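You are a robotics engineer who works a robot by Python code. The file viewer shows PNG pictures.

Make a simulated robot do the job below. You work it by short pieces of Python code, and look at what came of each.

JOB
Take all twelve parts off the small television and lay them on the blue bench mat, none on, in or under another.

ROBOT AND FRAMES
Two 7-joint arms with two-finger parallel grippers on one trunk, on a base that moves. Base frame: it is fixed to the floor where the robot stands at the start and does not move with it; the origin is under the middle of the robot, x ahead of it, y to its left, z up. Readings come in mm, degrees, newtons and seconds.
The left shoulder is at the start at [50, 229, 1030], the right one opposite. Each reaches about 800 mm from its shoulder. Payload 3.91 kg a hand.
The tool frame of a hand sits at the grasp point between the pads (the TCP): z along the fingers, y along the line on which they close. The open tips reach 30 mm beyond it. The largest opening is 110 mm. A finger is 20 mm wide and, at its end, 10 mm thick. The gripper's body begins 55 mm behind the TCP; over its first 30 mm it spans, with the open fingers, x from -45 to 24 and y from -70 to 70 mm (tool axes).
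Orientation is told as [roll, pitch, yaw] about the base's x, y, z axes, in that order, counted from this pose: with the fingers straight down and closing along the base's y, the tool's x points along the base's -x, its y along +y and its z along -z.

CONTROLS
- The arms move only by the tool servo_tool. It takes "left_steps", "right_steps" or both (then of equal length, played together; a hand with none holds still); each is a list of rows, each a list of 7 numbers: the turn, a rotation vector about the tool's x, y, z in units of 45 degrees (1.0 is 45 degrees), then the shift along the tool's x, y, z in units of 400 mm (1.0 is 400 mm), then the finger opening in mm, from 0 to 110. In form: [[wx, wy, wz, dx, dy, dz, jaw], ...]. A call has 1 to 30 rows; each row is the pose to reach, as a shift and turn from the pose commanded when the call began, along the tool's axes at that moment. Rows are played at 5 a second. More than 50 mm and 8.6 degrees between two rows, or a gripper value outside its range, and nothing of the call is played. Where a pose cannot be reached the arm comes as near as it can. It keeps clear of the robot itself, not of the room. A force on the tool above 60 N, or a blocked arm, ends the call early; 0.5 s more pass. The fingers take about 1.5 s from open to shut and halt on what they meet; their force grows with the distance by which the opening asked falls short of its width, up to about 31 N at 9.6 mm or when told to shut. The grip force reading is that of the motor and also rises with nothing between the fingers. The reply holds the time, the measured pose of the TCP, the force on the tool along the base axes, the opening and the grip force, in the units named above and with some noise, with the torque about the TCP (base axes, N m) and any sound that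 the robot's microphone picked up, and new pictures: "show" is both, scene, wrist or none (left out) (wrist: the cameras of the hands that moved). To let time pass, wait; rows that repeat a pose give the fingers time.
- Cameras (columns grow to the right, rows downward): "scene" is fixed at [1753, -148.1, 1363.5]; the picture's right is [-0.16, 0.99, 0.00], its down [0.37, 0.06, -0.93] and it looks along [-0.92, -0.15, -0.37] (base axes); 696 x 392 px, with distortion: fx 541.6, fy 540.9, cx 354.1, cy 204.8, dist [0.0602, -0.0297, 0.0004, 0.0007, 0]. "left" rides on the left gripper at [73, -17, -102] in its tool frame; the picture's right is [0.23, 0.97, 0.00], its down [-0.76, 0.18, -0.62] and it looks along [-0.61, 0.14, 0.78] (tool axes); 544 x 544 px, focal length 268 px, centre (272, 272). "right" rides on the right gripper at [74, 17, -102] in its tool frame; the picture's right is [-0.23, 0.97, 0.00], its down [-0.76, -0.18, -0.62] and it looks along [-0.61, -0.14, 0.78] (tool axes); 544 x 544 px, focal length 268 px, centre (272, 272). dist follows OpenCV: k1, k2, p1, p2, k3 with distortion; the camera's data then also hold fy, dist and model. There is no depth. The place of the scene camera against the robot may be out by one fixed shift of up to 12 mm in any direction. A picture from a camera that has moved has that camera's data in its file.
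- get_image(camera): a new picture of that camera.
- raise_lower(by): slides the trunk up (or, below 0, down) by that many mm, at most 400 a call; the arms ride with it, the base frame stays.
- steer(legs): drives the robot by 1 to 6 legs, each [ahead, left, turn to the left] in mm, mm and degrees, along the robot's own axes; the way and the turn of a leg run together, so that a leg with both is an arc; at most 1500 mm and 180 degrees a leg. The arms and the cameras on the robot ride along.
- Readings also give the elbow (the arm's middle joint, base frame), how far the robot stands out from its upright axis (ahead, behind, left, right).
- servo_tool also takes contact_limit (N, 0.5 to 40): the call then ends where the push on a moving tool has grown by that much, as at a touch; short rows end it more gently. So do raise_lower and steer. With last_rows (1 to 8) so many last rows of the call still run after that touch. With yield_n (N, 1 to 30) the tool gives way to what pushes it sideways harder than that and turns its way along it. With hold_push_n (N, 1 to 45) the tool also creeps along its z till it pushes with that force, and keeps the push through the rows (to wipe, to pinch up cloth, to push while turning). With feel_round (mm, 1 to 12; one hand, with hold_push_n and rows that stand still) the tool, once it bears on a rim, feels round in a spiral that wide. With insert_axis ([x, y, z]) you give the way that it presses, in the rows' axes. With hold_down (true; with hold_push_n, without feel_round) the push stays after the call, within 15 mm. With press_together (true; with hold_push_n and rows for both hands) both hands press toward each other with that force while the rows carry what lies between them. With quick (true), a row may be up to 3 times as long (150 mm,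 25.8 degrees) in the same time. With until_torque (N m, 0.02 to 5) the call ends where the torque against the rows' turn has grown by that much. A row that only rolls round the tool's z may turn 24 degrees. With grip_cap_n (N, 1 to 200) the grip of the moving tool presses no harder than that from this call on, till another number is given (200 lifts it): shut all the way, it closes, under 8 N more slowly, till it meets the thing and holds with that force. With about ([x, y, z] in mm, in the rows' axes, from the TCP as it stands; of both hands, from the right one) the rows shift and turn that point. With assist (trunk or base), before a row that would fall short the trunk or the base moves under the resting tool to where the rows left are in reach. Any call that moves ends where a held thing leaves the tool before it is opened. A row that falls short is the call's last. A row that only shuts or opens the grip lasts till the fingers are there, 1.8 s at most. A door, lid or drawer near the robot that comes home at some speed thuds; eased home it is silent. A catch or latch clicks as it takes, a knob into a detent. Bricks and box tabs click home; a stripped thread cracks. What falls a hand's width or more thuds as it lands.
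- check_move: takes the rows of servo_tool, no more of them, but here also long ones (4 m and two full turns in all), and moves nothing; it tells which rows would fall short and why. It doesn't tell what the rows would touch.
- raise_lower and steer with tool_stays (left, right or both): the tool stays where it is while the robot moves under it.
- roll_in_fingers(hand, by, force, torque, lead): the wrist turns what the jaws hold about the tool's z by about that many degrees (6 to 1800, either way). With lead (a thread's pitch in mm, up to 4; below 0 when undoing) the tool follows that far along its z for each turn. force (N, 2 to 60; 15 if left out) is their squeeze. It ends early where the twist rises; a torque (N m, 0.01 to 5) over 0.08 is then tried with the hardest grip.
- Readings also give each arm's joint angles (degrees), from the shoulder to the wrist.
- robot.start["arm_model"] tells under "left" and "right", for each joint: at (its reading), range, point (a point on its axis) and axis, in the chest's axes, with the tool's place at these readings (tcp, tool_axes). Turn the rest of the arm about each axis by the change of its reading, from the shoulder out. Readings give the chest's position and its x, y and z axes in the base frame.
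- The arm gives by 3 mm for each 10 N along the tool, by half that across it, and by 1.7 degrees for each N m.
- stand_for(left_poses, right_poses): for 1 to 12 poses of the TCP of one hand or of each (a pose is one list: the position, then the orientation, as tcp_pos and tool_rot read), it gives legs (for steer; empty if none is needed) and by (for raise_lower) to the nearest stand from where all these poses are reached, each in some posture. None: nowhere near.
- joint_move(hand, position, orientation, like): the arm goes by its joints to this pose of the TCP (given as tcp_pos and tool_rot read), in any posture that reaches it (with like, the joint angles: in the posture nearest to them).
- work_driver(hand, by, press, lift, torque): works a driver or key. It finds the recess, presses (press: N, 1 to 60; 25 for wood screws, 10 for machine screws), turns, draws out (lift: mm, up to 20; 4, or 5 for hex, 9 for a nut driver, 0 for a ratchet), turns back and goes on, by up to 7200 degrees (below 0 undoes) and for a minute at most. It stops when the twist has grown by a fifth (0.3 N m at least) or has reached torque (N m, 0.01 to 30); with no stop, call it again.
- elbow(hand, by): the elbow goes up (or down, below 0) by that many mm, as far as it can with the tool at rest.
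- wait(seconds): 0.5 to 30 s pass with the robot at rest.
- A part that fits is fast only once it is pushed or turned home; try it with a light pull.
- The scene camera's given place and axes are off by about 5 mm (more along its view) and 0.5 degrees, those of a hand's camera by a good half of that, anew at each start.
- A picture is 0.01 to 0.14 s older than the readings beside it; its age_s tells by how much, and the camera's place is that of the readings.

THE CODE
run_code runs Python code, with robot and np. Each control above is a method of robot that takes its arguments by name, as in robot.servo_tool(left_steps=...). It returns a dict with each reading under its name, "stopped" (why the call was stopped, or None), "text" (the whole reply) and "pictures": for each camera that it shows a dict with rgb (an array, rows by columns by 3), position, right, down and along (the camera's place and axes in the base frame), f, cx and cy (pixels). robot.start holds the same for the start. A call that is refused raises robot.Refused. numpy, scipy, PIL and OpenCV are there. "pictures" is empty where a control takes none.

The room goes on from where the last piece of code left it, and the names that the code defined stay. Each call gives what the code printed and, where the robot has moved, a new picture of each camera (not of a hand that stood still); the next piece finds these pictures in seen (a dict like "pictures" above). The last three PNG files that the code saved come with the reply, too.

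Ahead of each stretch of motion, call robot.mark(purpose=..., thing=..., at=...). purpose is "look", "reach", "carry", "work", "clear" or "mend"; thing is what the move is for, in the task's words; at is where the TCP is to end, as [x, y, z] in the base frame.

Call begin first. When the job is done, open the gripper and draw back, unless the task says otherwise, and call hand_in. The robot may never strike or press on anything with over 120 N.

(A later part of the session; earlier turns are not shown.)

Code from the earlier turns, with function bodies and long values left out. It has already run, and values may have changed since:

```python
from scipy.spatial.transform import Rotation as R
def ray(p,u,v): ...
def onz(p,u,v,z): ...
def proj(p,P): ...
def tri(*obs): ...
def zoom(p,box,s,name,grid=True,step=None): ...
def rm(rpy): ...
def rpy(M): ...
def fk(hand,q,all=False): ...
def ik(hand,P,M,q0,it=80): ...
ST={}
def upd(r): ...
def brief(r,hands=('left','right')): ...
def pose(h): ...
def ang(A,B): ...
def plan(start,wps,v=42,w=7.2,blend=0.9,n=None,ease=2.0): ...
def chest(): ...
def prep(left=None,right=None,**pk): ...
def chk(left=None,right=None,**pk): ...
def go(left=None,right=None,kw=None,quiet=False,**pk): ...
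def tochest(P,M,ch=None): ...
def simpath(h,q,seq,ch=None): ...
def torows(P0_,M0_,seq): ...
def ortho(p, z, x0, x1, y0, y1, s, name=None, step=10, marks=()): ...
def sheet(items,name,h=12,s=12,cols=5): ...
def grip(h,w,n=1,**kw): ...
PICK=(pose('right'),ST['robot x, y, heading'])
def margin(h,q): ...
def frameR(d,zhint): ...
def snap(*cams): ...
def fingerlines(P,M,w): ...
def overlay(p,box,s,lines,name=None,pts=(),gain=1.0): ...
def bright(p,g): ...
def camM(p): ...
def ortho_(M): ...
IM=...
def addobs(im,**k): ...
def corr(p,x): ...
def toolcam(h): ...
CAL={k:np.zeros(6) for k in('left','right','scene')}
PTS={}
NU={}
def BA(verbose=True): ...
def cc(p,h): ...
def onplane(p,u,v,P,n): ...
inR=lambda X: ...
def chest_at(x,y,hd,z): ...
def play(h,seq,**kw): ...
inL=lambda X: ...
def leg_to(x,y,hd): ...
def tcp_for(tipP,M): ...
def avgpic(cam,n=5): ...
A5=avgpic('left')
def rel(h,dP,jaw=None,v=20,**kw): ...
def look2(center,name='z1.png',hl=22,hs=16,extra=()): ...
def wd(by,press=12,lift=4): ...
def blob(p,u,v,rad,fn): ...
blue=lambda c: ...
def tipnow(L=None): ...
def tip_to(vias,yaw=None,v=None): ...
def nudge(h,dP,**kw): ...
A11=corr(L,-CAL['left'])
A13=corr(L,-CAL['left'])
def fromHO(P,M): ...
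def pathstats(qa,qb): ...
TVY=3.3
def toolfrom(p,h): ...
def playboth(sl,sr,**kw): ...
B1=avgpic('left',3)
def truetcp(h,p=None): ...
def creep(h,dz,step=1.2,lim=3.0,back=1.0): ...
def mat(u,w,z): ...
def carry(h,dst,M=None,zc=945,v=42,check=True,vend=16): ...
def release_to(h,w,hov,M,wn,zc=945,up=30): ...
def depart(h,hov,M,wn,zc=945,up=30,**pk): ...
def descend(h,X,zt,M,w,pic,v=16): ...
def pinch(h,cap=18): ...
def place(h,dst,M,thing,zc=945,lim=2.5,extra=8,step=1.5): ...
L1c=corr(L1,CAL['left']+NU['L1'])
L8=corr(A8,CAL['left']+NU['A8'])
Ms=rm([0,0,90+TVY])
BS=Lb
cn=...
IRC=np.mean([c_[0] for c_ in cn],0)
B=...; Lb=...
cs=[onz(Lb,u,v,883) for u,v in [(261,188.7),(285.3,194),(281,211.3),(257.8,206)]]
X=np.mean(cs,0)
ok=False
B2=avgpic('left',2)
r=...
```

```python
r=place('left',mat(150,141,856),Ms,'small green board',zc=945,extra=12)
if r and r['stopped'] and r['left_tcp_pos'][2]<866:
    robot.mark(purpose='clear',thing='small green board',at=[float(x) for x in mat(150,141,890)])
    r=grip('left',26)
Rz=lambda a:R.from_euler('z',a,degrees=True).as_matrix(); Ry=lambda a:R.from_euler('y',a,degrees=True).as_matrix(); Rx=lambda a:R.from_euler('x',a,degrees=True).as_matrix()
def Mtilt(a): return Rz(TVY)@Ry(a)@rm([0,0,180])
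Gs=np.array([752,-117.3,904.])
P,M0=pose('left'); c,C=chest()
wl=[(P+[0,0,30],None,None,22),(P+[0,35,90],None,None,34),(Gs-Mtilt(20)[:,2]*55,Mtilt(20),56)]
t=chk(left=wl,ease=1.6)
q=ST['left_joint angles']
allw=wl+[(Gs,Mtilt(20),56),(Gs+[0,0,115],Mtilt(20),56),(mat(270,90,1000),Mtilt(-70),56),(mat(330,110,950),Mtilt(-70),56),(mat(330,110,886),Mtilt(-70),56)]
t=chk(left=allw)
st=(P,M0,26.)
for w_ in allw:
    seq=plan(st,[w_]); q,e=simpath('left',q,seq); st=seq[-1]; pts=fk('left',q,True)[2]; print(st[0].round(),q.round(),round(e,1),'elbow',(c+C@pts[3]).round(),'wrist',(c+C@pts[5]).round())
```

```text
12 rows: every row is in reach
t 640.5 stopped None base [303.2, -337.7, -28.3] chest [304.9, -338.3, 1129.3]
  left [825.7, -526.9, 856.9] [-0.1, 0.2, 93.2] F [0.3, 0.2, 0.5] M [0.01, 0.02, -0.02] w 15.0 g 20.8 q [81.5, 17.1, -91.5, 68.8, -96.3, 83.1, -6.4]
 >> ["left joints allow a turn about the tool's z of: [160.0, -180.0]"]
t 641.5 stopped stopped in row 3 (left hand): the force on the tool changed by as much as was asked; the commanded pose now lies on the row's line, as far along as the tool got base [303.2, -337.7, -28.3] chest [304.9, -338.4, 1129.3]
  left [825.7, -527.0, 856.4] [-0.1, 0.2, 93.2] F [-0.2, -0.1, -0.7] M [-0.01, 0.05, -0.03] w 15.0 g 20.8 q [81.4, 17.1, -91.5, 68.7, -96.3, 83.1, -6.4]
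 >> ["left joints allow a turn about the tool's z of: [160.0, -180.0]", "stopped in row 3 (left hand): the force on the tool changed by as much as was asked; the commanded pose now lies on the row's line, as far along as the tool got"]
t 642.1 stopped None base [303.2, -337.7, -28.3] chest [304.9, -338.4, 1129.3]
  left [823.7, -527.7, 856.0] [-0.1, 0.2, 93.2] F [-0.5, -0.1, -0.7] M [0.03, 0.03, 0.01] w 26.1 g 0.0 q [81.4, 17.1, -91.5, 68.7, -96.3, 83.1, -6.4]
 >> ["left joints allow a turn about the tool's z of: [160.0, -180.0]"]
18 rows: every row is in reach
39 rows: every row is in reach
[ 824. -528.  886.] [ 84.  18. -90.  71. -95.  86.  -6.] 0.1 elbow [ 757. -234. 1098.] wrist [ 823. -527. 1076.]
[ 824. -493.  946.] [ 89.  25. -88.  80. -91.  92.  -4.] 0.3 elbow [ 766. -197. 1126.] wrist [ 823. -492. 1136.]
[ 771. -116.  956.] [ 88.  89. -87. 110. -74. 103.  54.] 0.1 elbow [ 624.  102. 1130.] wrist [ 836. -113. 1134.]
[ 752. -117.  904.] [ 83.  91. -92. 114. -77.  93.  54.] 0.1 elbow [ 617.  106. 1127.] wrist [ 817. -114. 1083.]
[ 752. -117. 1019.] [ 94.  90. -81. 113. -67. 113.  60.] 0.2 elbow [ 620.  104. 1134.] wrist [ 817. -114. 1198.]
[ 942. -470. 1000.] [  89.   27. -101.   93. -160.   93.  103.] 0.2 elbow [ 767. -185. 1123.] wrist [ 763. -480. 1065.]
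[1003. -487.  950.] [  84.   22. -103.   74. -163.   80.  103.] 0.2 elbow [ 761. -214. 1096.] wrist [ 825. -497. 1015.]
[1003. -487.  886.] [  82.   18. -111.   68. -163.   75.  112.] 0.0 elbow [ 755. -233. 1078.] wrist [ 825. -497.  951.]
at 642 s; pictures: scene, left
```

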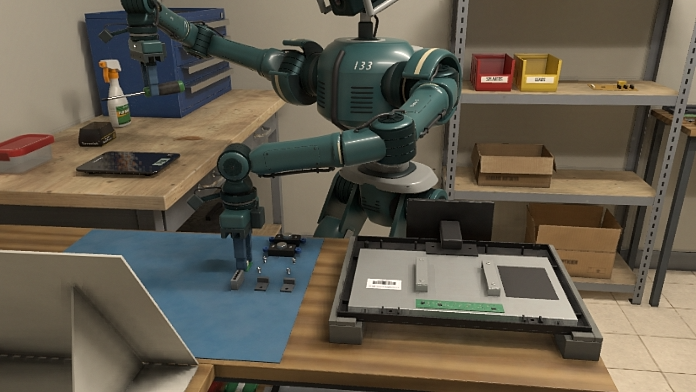

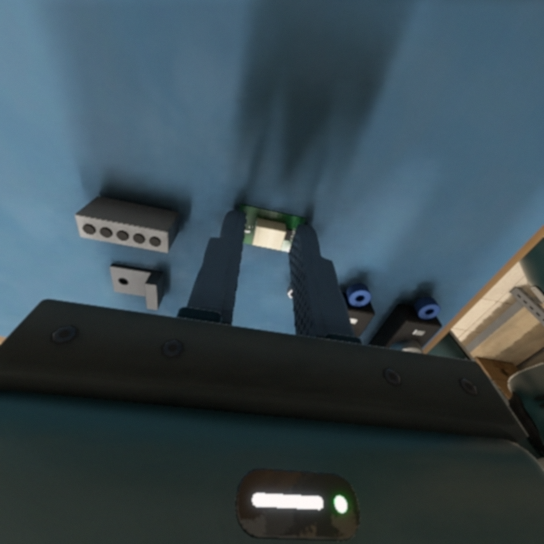

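```python
Gs=np.array([752,-117.3,907.])
wl=[(P+[0,0,30],None,None,22),(P+[0,35,90],None,None,34),([800,-200,975],Rz(-18)@Mtilt(15),52),(Gs-Mtilt(20)[:,2]*55,Mtilt(20),54,30)]
t=chk(left=wl,ease=1.6)
if 'every row is in reach' in t:
    robot.mark(purpose='reach',thing='stand',at=[float(x) for x in Gs])
    r=go(left=wl,ease=1.6); print(r['left_elbow'])
    B=avgpic('left',3); Lb=cc(B,'left'); print(truetcp('left',B))
    zoom(bright(B,2.0),(130,90,410,330),5,'z1.png')
    zoom(avgpic('scene',6),(210,225,330,305),9,'z2.png')
```

```text
19 rows: every row is in reach
t 646.7 stopped None base [303.2, -337.7, -28.3] chest [304.9, -338.4, 1129.3]
  left [771.7, -115.2, 960.2] [-0.1, -19.9, -176.8] F [-0.5, 0.7, 1.0] M [0.0, 0.0, 0.0] w 53.3 g 0.0 q [86.4, 89.2, -84.5, 110.4, -73.3, 103.8, 54.8]
 >> ["left joints allow a turn about the tool's z of: [220.0, -110.0]"]
[624.6, 101.8, 1129.7]
[ 769.89254049 -116.1630403   961.36854791]
at 647 s; pictures: scene, left, z1.png, z2.png
```

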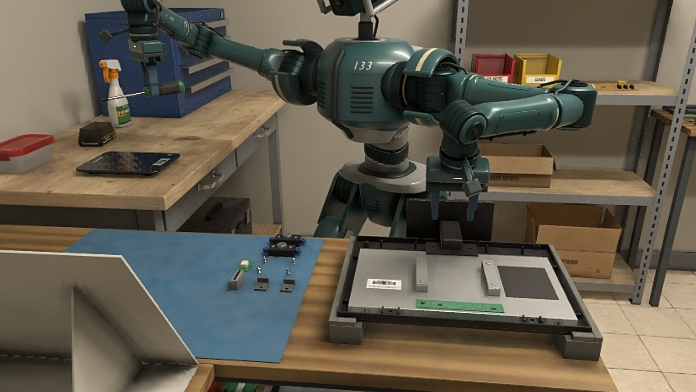

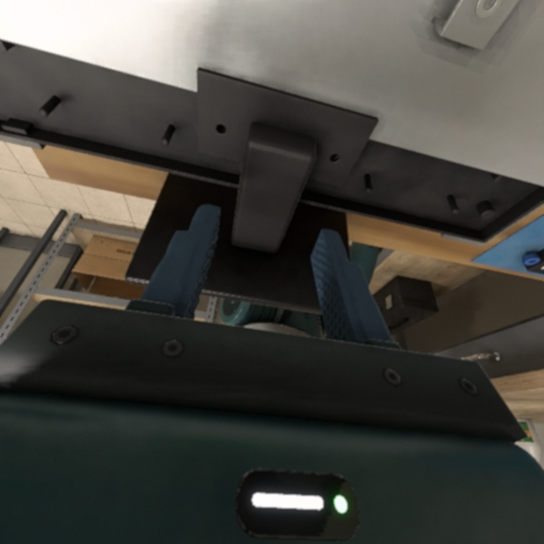

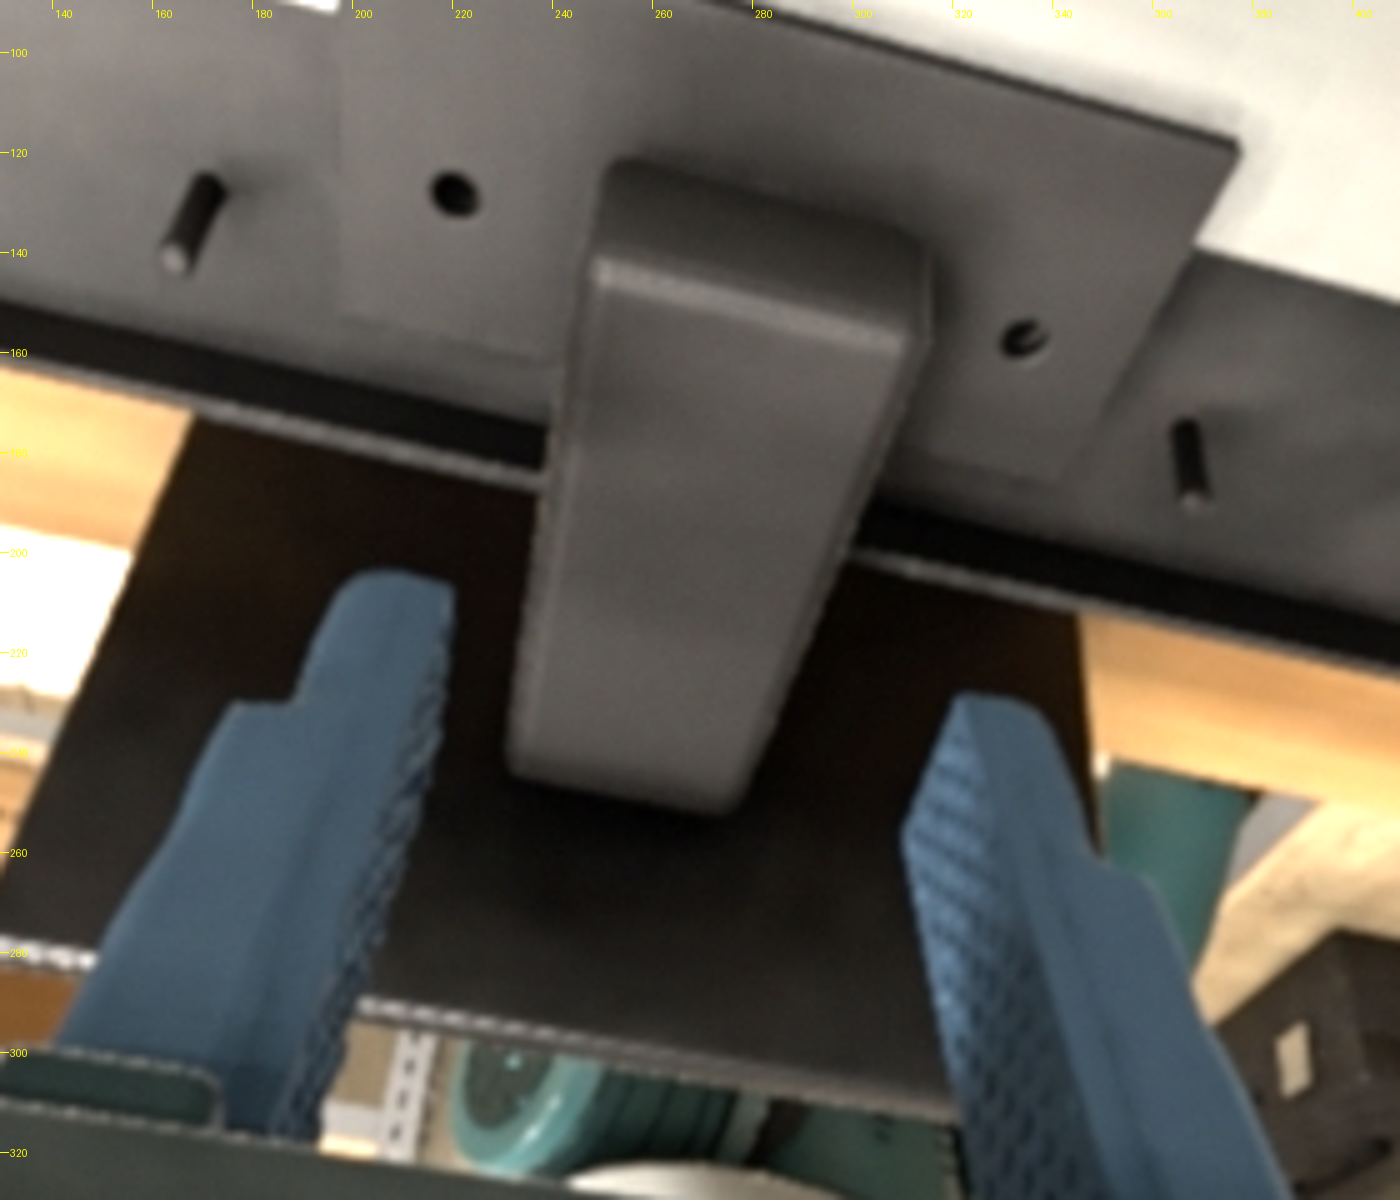

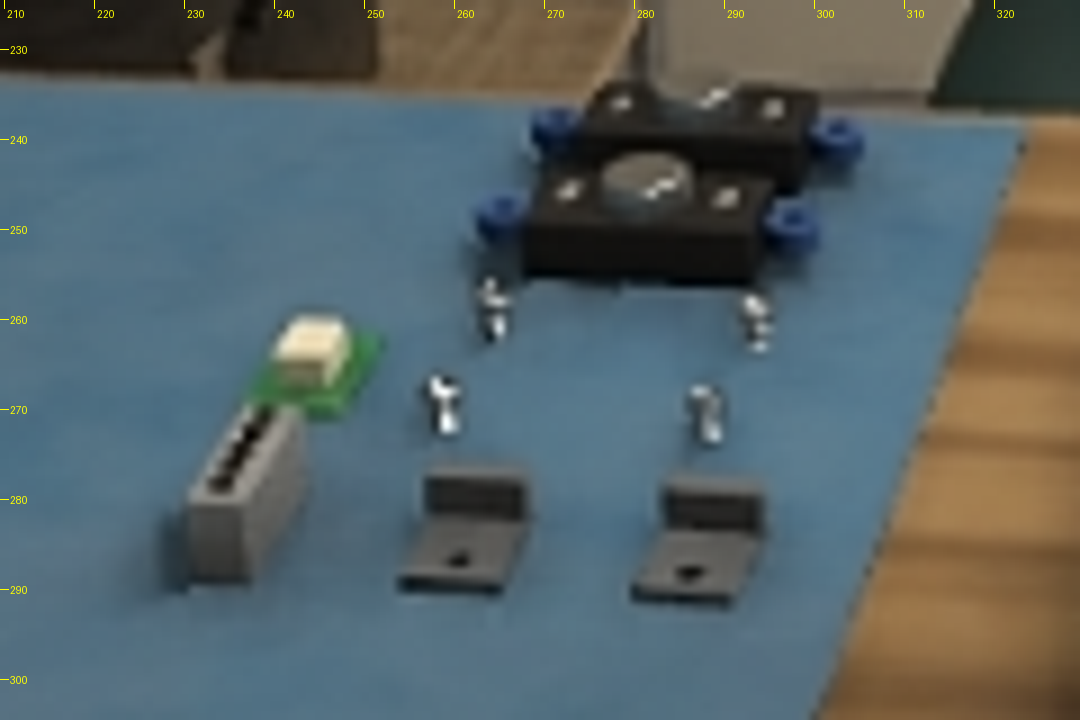

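```python
cs=[onz(Lb,u,v,893) for u,v in [(247,143),(314,158),(279,249),(231,242)]]; print(np.round(cs,1), onz(Lb,220.5,128.3,874).round(1), onz(Lb,334.3,157.3,874).round(1))
a,b=(cs[0]+cs[1])/2,(cs[2]+cs[3])/2; yc=b[1]+(a[1]-b[1])*(750-b[0])/(a[0]-b[0]); print(yc)
T=truetcp('left',B); P,M0=pose('left'); dP=np.array([752,yc,907.5])-T
r=go(left=[(P+dP-Mtilt(20)[:,2]*28,Mtilt(20),52,20),(P+dP,Mtilt(20),50,12)],ease=1.0)
if not r['stopped'] and np.linalg.norm(r['left_contact_force'])<7:
    r=pinch('left',200)
    if 33<r['left_grip_width']<43:
        robot.mark(purpose='work',thing='stand',at=[752,float(yc),925])
        r=creep('left',16,step=2.7,lim=14)
        zoom(bright(avgpic('left',2),2),(130,90,410,330),4,'z1.png')
        zoom(bright(avgpic('scene',6),1.5),(395,170,505,265),9,'z2.png')
```

```text
[[ 780.7  -95.6  893. ]
 [ 783.8 -133.8  893. ]
 [ 694.1 -140.2  893. ]
 [ 688.7  -99.8  893. ]] [772.2 -78.5 874. ] [ 776.1 -151.2  874. ]
-116.56732408416349
t 648.1 stopped None base [303.2, -337.7, -28.3] chest [304.9, -338.4, 1129.3]
  left [754.2, -117.4, 907.3] [-0.3, -20.0, -176.7] F [-0.3, 0.7, 0.6] M [0.0, -0.01, 0.01] w 50.0 g 0.0 q [80.1, 90.7, -88.6, 113.8, -77.2, 94.0, 54.3]
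 >> ["left joints allow a turn about the tool's z of: [220.0, -110.0]"]
t 649.1 stopped None base [303.2, -337.7, -28.3] chest [304.9, -338.3, 1129.3]
  left [754.1, -117.4, 907.3] [-0.3, -20.0, -176.7] F [-0.5, 0.4, -0.5] M [0.02, 0.02, 0.01] w 39.6 g 30.9 q [80.1, 90.7, -88.6, 113.8, -77.2, 94.0, 54.3]
t 650.7 stopped None base [303.2, -337.7, -28.3] chest [305.0, -338.3, 1129.3]
  left [753.9, -115.9, 923.4] [-0.2, -19.7, -176.8] F [-0.8, 0.4, -2.7] M [-0.01, -0.14, 0.01] w 39.6 g 30.6 q [81.3, 91.1, -86.7, 114.4, -76.0, 96.6, 55.1]
 >> ["left joints allow a turn about the tool's z of: [220.0, -110.0]"]
at 651 s; pictures: scene, left, z1.png, z2.png
```

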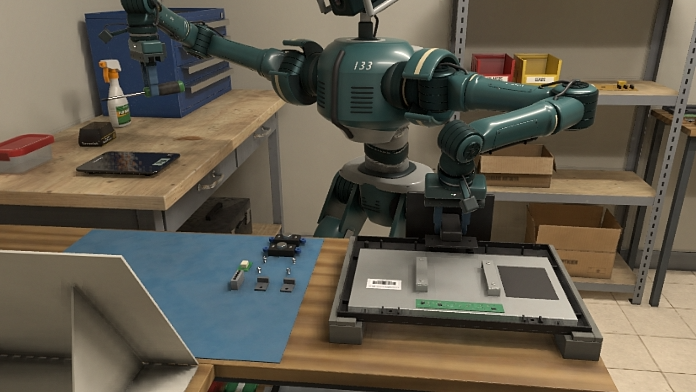

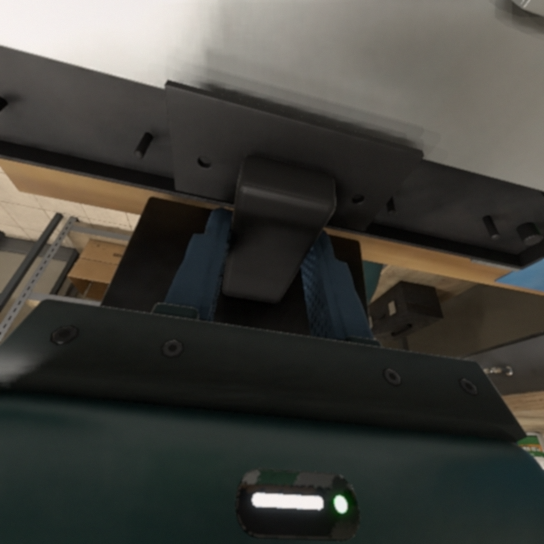

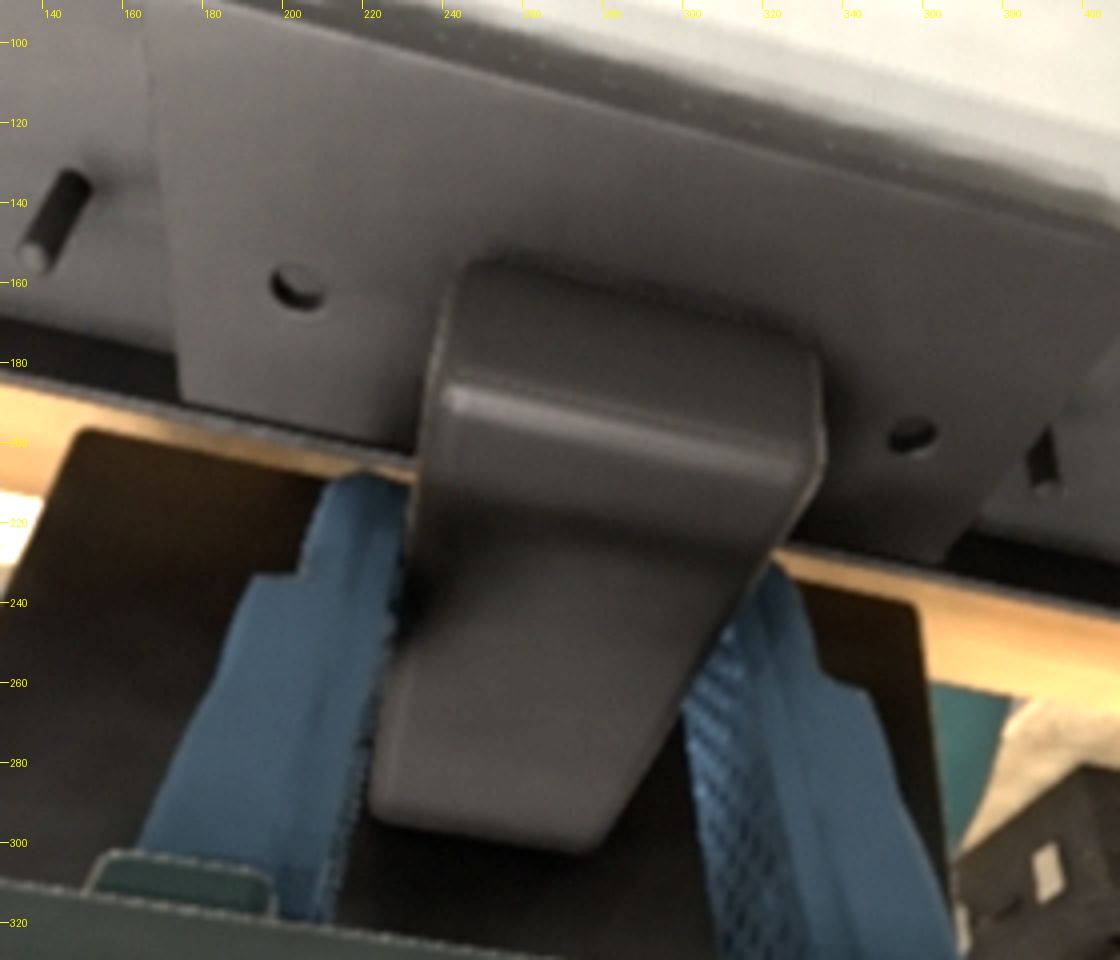

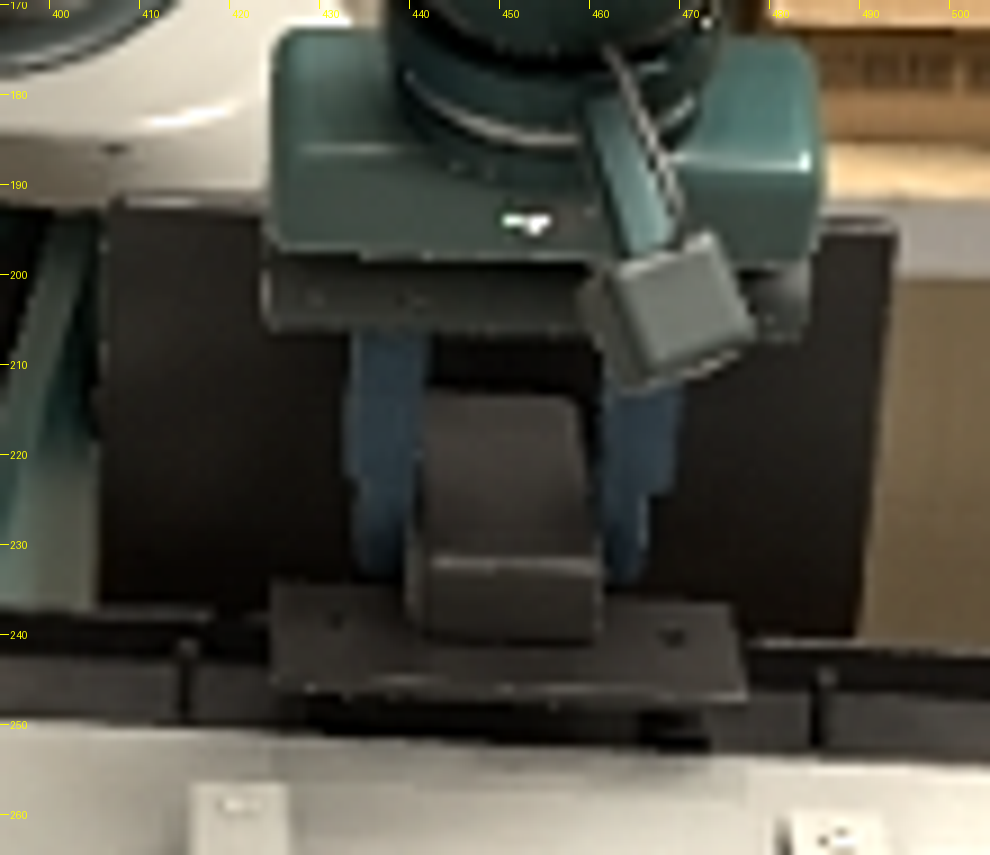

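```python
P,M0=pose('left'); G0=np.array([752.5,-116.7,907.3]); Mg=Mtilt(20)
corn=[Mg.T@(Rz(TVY)@np.array([x-752.5,y,z-907.3])) for x in (681,692) for y in (-89,89) for z in (820,940)]+[Mg.T@(Rz(TVY)@np.array([x-752.5,y,871-907.3])) for x in (756,804) for y in (-50,50)]
wl=[(P+[0,0,60],None,None,22),([775,-200,1020],Mtilt(8),None,32),(mat(270,95,1000),Mtilt(-66),None,36),(mat(328,112,945),Mtilt(-70),None,28),(mat(328,112,903),Mtilt(-70),None,18)]
seq,_=prep(left=wl,w=6.5,ease=1.6)
for Pq,Mq,_ in seq['left'][::2]:
    Xs=np.array([Pq+Mq@k for k in corn]); lo=Xs[Xs[:,2].argmin()]; print(Pq.round(),'lowest',lo.round(),'xmax',Xs[:,0].max().round())
t=chk(left=wl,w=6.5,ease=1.6)
```

```text
[ 754. -116.  930.] lowest [ 688. -208.  842.] xmax 808.0
[ 754. -117.  972.] lowest [ 688. -209.  883.] xmax 808.0
[ 764. -158. 1002.] lowest [ 708. -250.  907.] xmax 822.0
[ 783. -212. 1019.] lowest [ 742. -304.  916.] xmax 845.0
[ 812. -261. 1016.] lowest [ 796. -351.  905.] xmax 877.0
[ 841. -308. 1012.] lowest [ 850. -397.  899.] xmax 906.0
[ 870. -357. 1009.] lowest [ 904. -444.  900.] xmax 933.0
[ 900. -405. 1005.] lowest [ 957. -491.  905.] xmax 962.0
[ 929. -453. 1002.] lowest [1007. -538.  916.] xmax 1009.0
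[ 964. -480.  980.] lowest [1053. -564.  904.] xmax 1054.0
[ 998. -488.  942.] lowest [1090. -572.  871.] xmax 1090.0
[1001. -489.  908.] lowest [1093. -572.  837.] xmax 1093.0
24 rows: every row is in reach
at 651 s; pictures: scene
```

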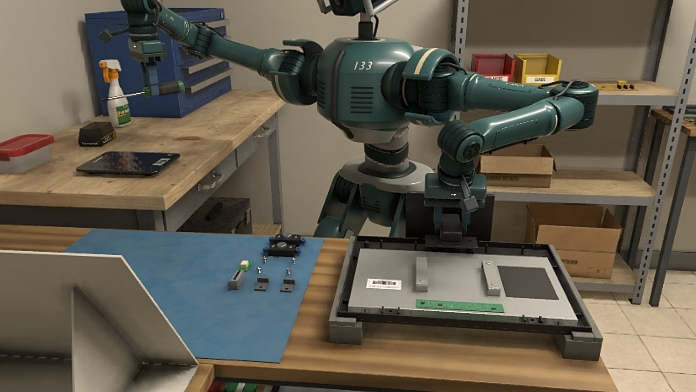

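```python
robot.mark(purpose='carry',thing='stand',at=[float(x) for x in mat(328,112,892)])
r=go(left=wl,w=6.5,ease=1.6); print(r['left_elbow'])
Sx=avgpic('scene',6); Pl,Ml=pose('left'); Sq=cc(Sx,'scene')
Xs=[Pl+Ml@k for k in corn]
overlay(Sq,(160,200,330,370),7,[],'z1.png',pts=Xs,gain=1.4)
zoom(bright(avgpic('left',2),2),(130,90,410,330),4,'z2.png')
```

```text
t 656.2 stopped None base [303.2, -337.7, -28.3] chest [304.6, -337.2, 1134.9]
  left [1001.9, -490.3, 904.1] [0.2, 69.7, -176.4] F [0.2, 0.7, -2.4] M [0.0, 0.02, 0.02] w 39.6 g 30.8 q [86.4, 16.2, -117.6, 68.5, -157.0, 74.8, 114.5]
 >> ["left joints allow a turn about the tool's z of: [300.0, -60.0]"]
[756.7, -239.2, 1106.3]
at 656 s; pictures: scene, left, z1.png, z2.png
```

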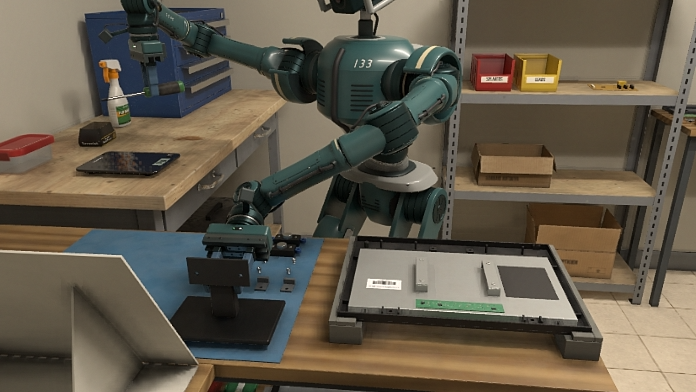

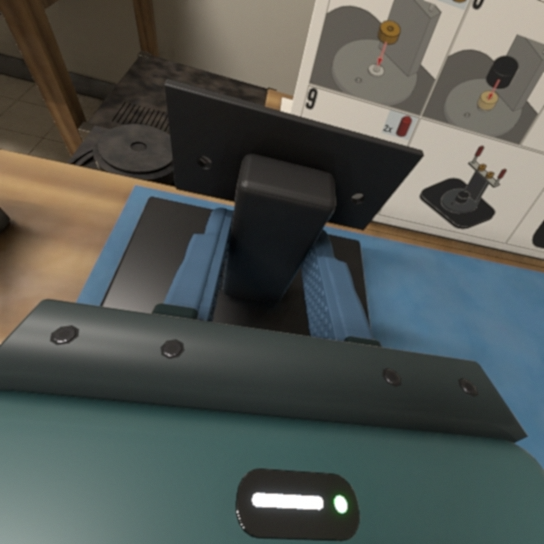

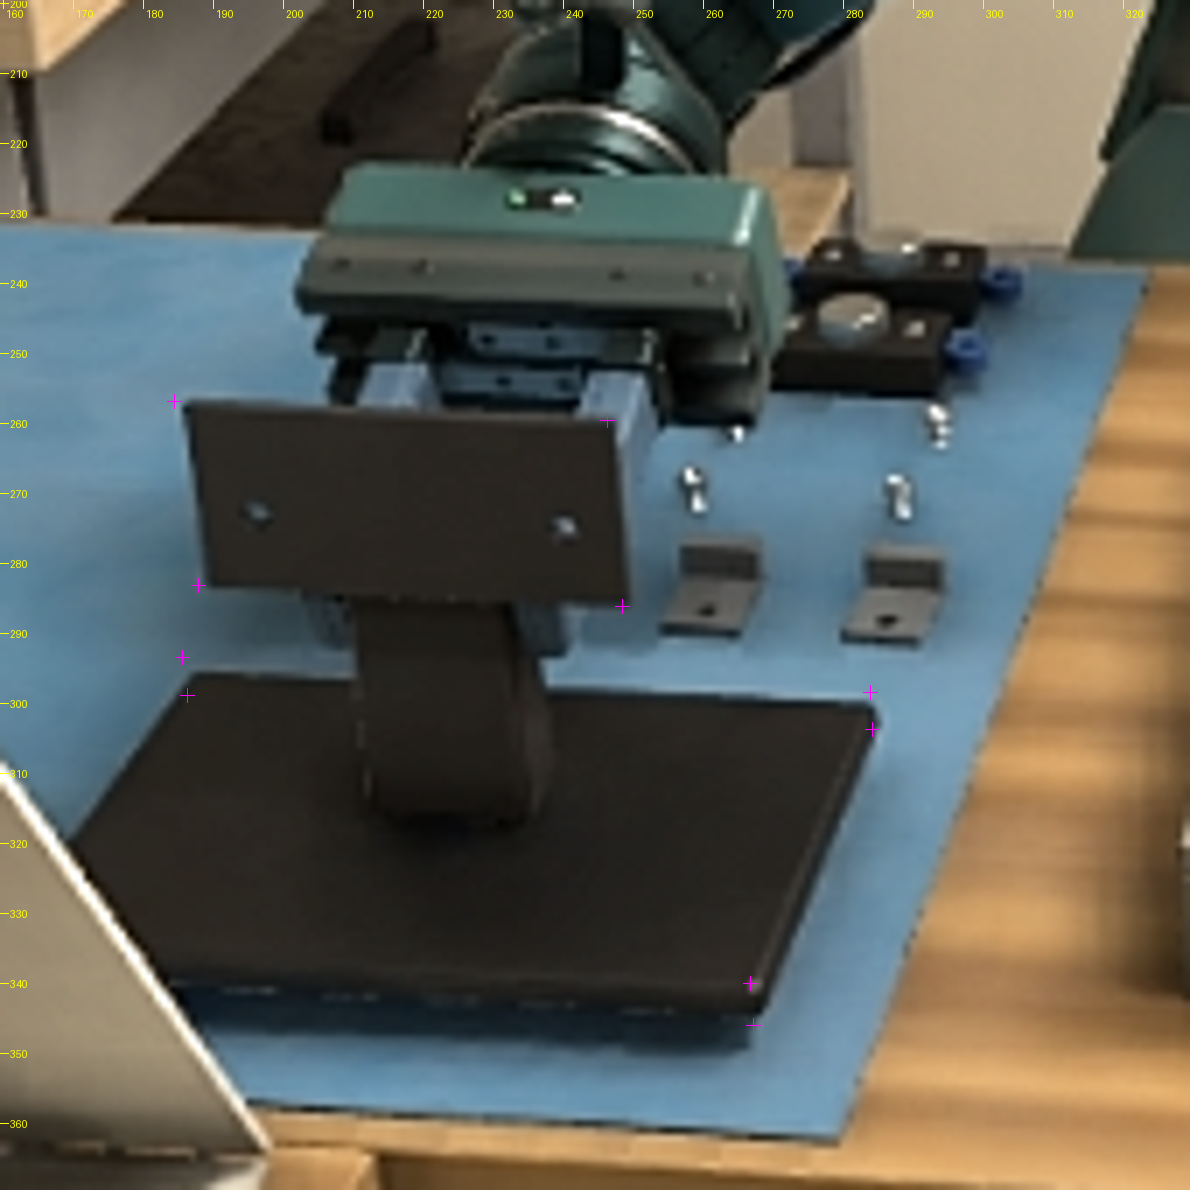

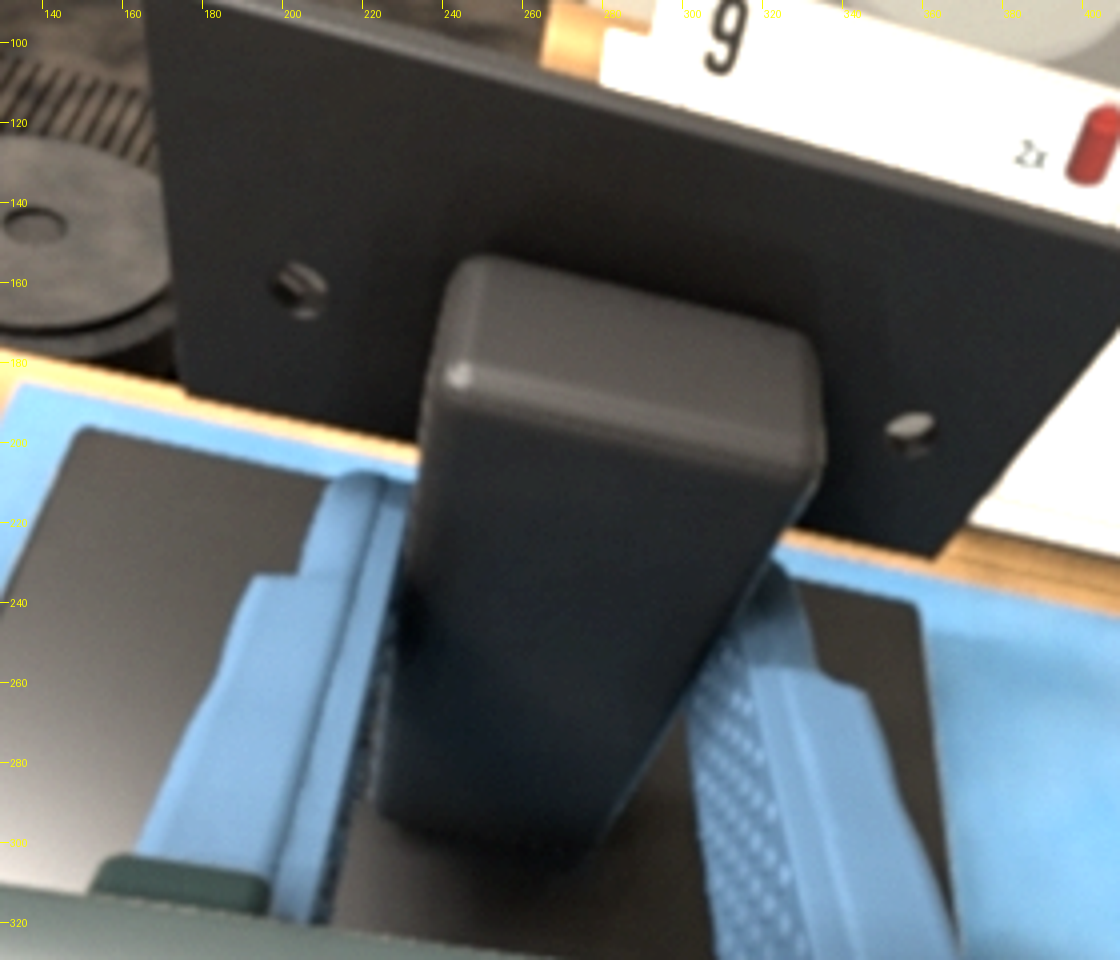

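```python
r=creep('left',-20,step=2,lim=3.5)
if r['stopped']:
    robot.mark(purpose='clear',thing='stand',at=[950,-493,925])
    r=grip('left',58)
A5c=corr(A5,CAL['left']+NU['A5']); A7c=corr(IM['A7'][1],CAL['left']+NU['A7'])
ortho(cc(A11,'left'),886,810,950,-215,5,6,'z1.png',step=10)
ortho(cc(B1,'left'),886,810,950,-215,5,6,'z2.png',step=10)
ortho(cc(A13,'left'),886,810,950,-215,5,6,'z3.png',step=10);
```

```text
t 658.1 stopped stopped in row 7 (left hand): the force on the tool changed by as much as was asked; the commanded pose now lies on the row's line, as far along as the tool got base [303.2, -337.7, -28.3] chest [304.4, -337.2, 1134.8]
  left [1002.7, -489.0, 894.0] [0.8, 69.9, -175.7] F [0.3, -1.1, 0.3] M [-0.14, 0.07, -0.05] w 39.6 g 30.8 q [85.2, 15.8, -117.7, 67.4, -158.0, 74.3, 115.5]
 >> ["left joints allow a turn about the tool's z of: [300.0, -60.0]", "stopped in row 7 (left hand): the force on the tool changed by as much as was asked; the commanded pose now lies on the row's line, as far along as the tool got"]
t 658.9 stopped None base [303.2, -337.7, -28.3] chest [304.4, -337.2, 1134.9]
  left [1002.5, -486.3, 895.3] [0.8, 69.9, -175.7] F [0.0, -0.1, -0.8] M [-0.02, -0.01, 0.02] w 57.8 g 0.1 q [85.3, 16.0, -117.8, 67.7, -158.1, 74.4, 115.5]
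 >> ["left joints allow a turn about the tool's z of: [300.0, -60.0]"]
at 659 s; pictures: scene, left, z1.png, z2.png, z3.png
```

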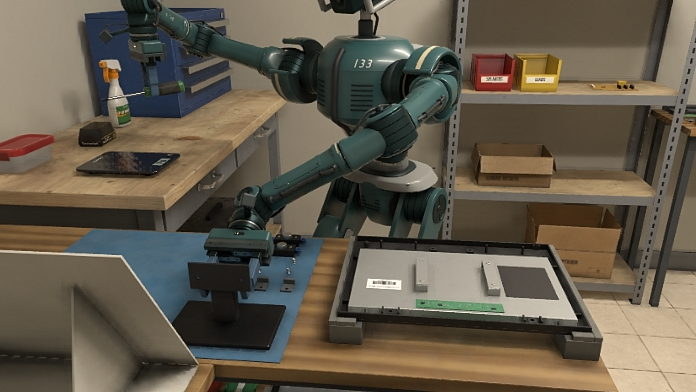

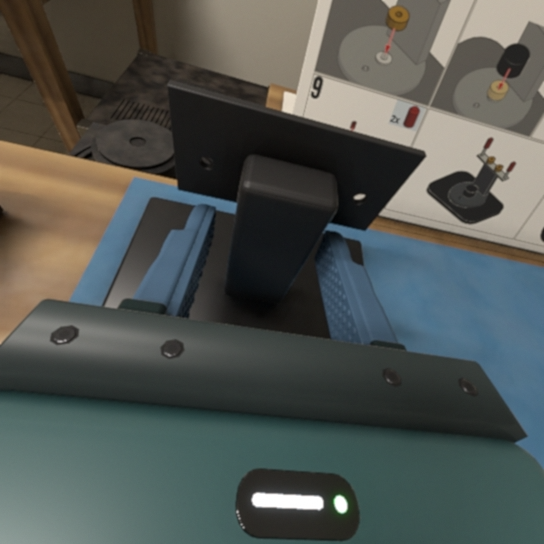

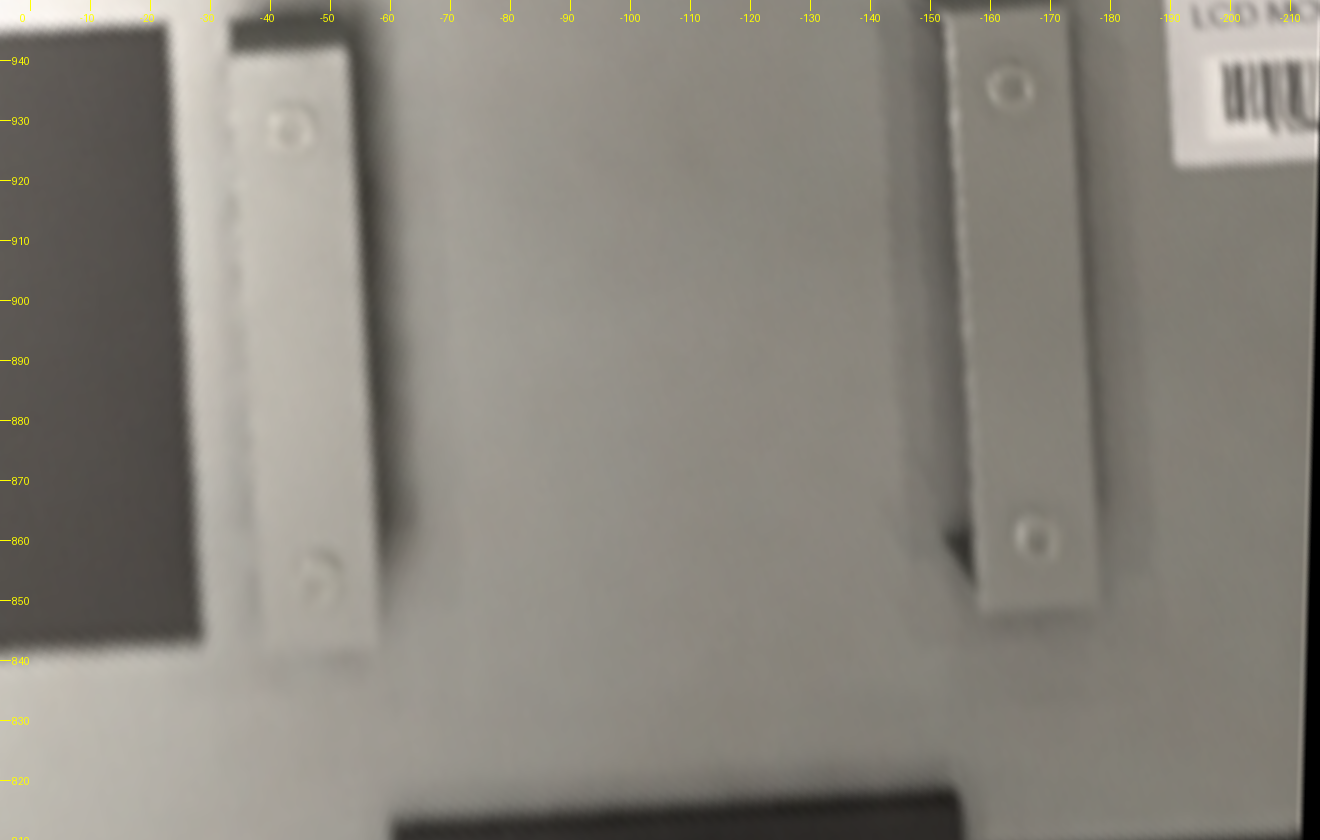

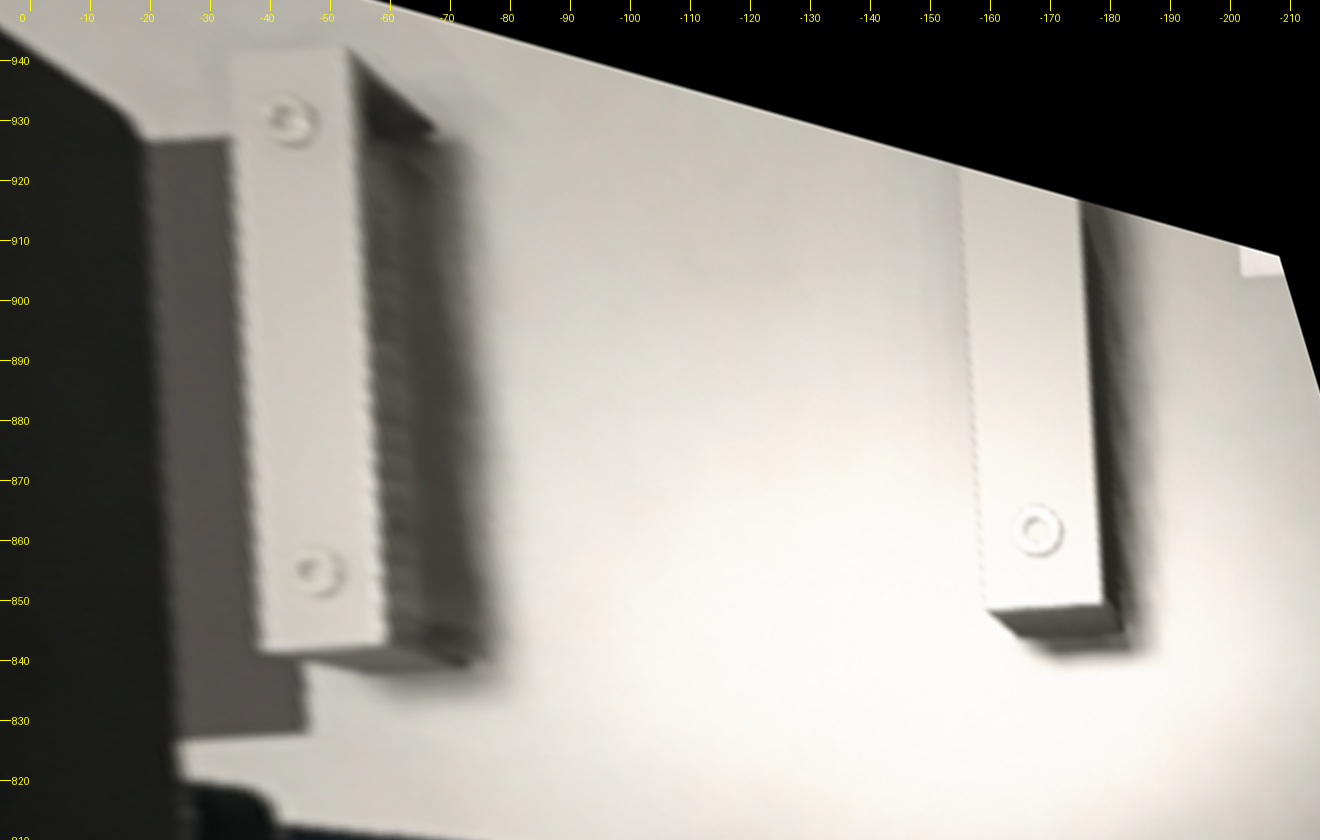

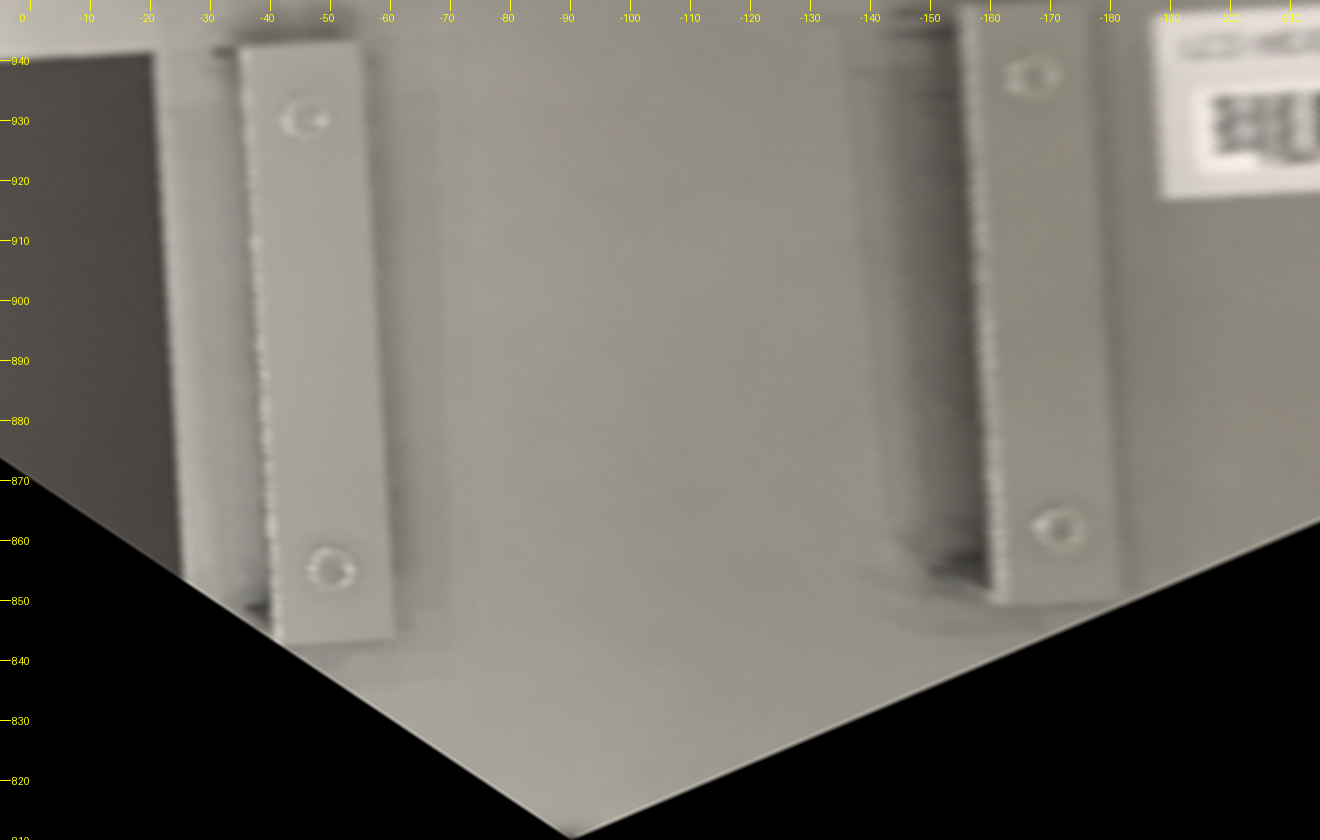

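```python
P,M0=pose('left'); c,C=chest()
trav=c+C@np.array([470,140,-70.]); Mtrav=C@Rx(-10)@rm([0,0,265])
print(trav,Mtrav[:,2],Mtrav[:,0])
wl=[(P-M0[:,2]*55+[0,0,8],None,None,22),(P-M0[:,2]*110+[0,10,70],Mtilt(-50),70,34),(trav,Mtrav,110)]
t=chk(left=wl,ease=1.6)
if 'every row is in reach' in t:
    robot.mark(purpose='clear',thing='stand',at=[float(x) for x in trav])
    r=go(left=wl,ease=1.6)
    if not r['stopped']:
        robot.mark(purpose='carry',thing='screwdriver',at=[920,-984,855])
        lg=leg_to(314,-518,15); print(lg)
        r=upd(robot.steer(legs=[lg])); brief(r)
        Pp,Mp=PICK[0]
        wr=[(Pp+[-8,10,90],Mp,0),(Pp+[0,0,25],Mp,0,28),(Pp+[0,0,6],Mp,0,16)]
        t=chk(right=wr,ease=1.6)
```

```text
[ 784.737 -436.149 1064.867] [-0.08213559 -0.15290293 -0.98482512] [ 0.54083443  0.82320483 -0.172898  ]
18 rows: every row is in reach
t 663.0 stopped None base [303.2, -337.7, -28.3] chest [305.9, -337.9, 1135.8]
  left [785.6, -438.7, 1065.3] [0.6, -10.0, -123.5] F [0.1, 0.6, 0.3] M [0.0, 0.02, 0.02] w 109.3 g 0.0 q [92.8, 37.6, -72.7, 95.2, -80.4, 100.2, 144.8]
 >> ["left joints allow a turn about the tool's z of: [310.0, -30.0]"]
[32.37165988486264, -182.13978715034682, 43.3]
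t 665.2 stopped None base [319.1, -519.0, 14.8] chest [317.4, -518.7, 1134.7]
  left [735.3, -264.3, 1065.2] [0.6, -10.0, -80.3] F [0.9, -0.4, -0.3] M [0.03, -0.01, -0.01] w 109.3 g 0.0 q [92.8, 37.7, -72.7, 95.3, -80.4, 100.2, 144.8]
  right [805.2, -802.1, 1126.3] [-0.3, -0.1, 179.6] F [0.6, 0.5, -0.2] M [0.02, 0.04, 0.0] w 25.5 g 30.4 q [128.1, 71.1, -103.1, 98.3, -74.0, 110.8, 44.1]
12 rows: every row is in reach
at 665 s; pictures: scene, right, left
```

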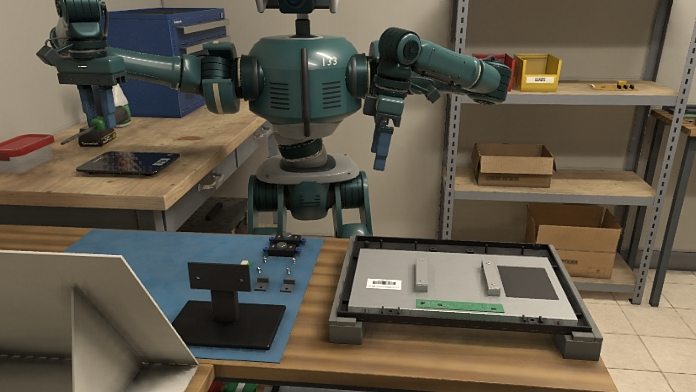

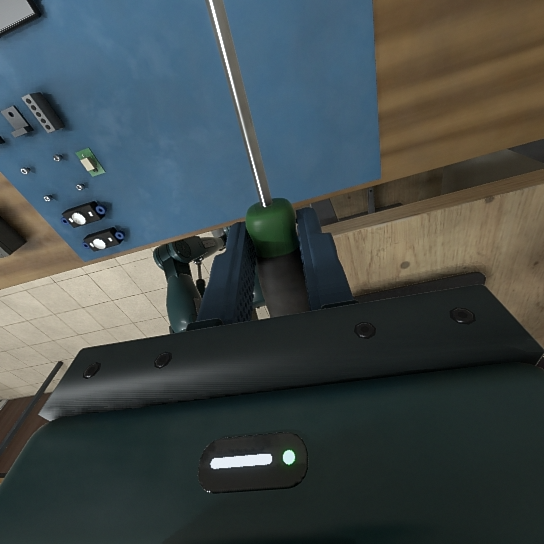

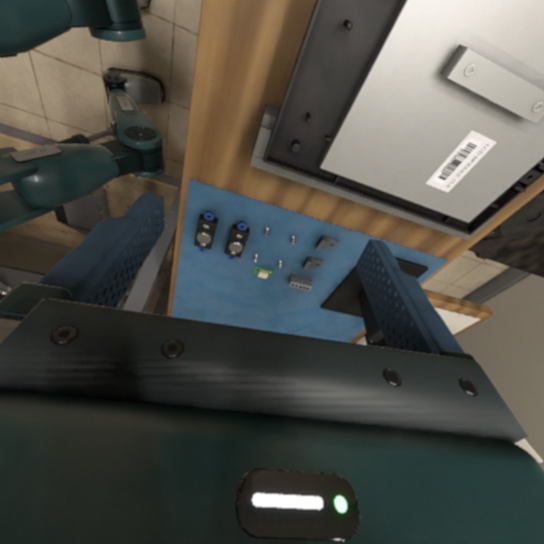

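```python
r=go(right=wr,ease=1.6)
if not r['stopped']:
    r=creep('right',-12,step=1.5,lim=3.5)
    if r['stopped']:
        robot.mark(purpose='clear',thing='screwdriver',at=[915,-980,940])
        r=grip('right',52)
```

```text
t 668.1 stopped None base [319.1, -519.0, 14.8] chest [316.9, -519.2, 1137.7]
  right [919.1, -982.8, 862.1] [-0.1, 0.5, -178.0] F [0.7, -0.2, 0.2] M [0.01, 0.0, 0.02] w 25.5 g 30.8 q [91.0, 66.9, -112.2, 53.4, -76.5, 73.0, -2.6]
 >> ["right joints allow a turn about the tool's z of: [170.0, -170.0]"]
t 670.2 stopped stopped in row 8 (right hand): the force on the tool changed by as much as was asked; the commanded pose now lies on the row's line, as far along as the tool got base [319.1, -519.0, 14.8] chest [316.7, -519.2, 1137.7]
  right [920.6, -982.1, 856.2] [-0.1, 0.5, -178.1] F [-0.5, -0.2, 0.3] M [0.01, -0.01, 0.04] w 25.5 g 30.3 q [89.7, 66.0, -112.0, 52.0, -75.9, 72.1, -3.2]
 >> ["right joints allow a turn about the tool's z of: [170.0, -170.0]", "stopped in row 8 (right hand): the force on the tool changed by as much as was asked; the commanded pose now lies on the row's line, as far along as the tool got"]
t 670.9 stopped None base [319.1, -519.0, 14.8] chest [316.8, -519.2, 1137.7]
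  right [920.6, -982.0, 856.2] [-0.1, 0.5, -178.1] F [0.0, 0.4, -0.7] M [0.02, -0.01, 0.03] w 51.7 g 0.1 q [89.7, 66.0, -112.0, 52.1, -75.9, 72.1, -3.2]
 >> ["right joints allow a turn about the tool's z of: [170.0, -170.0]"]
at 671 s; pictures: scene, right
```

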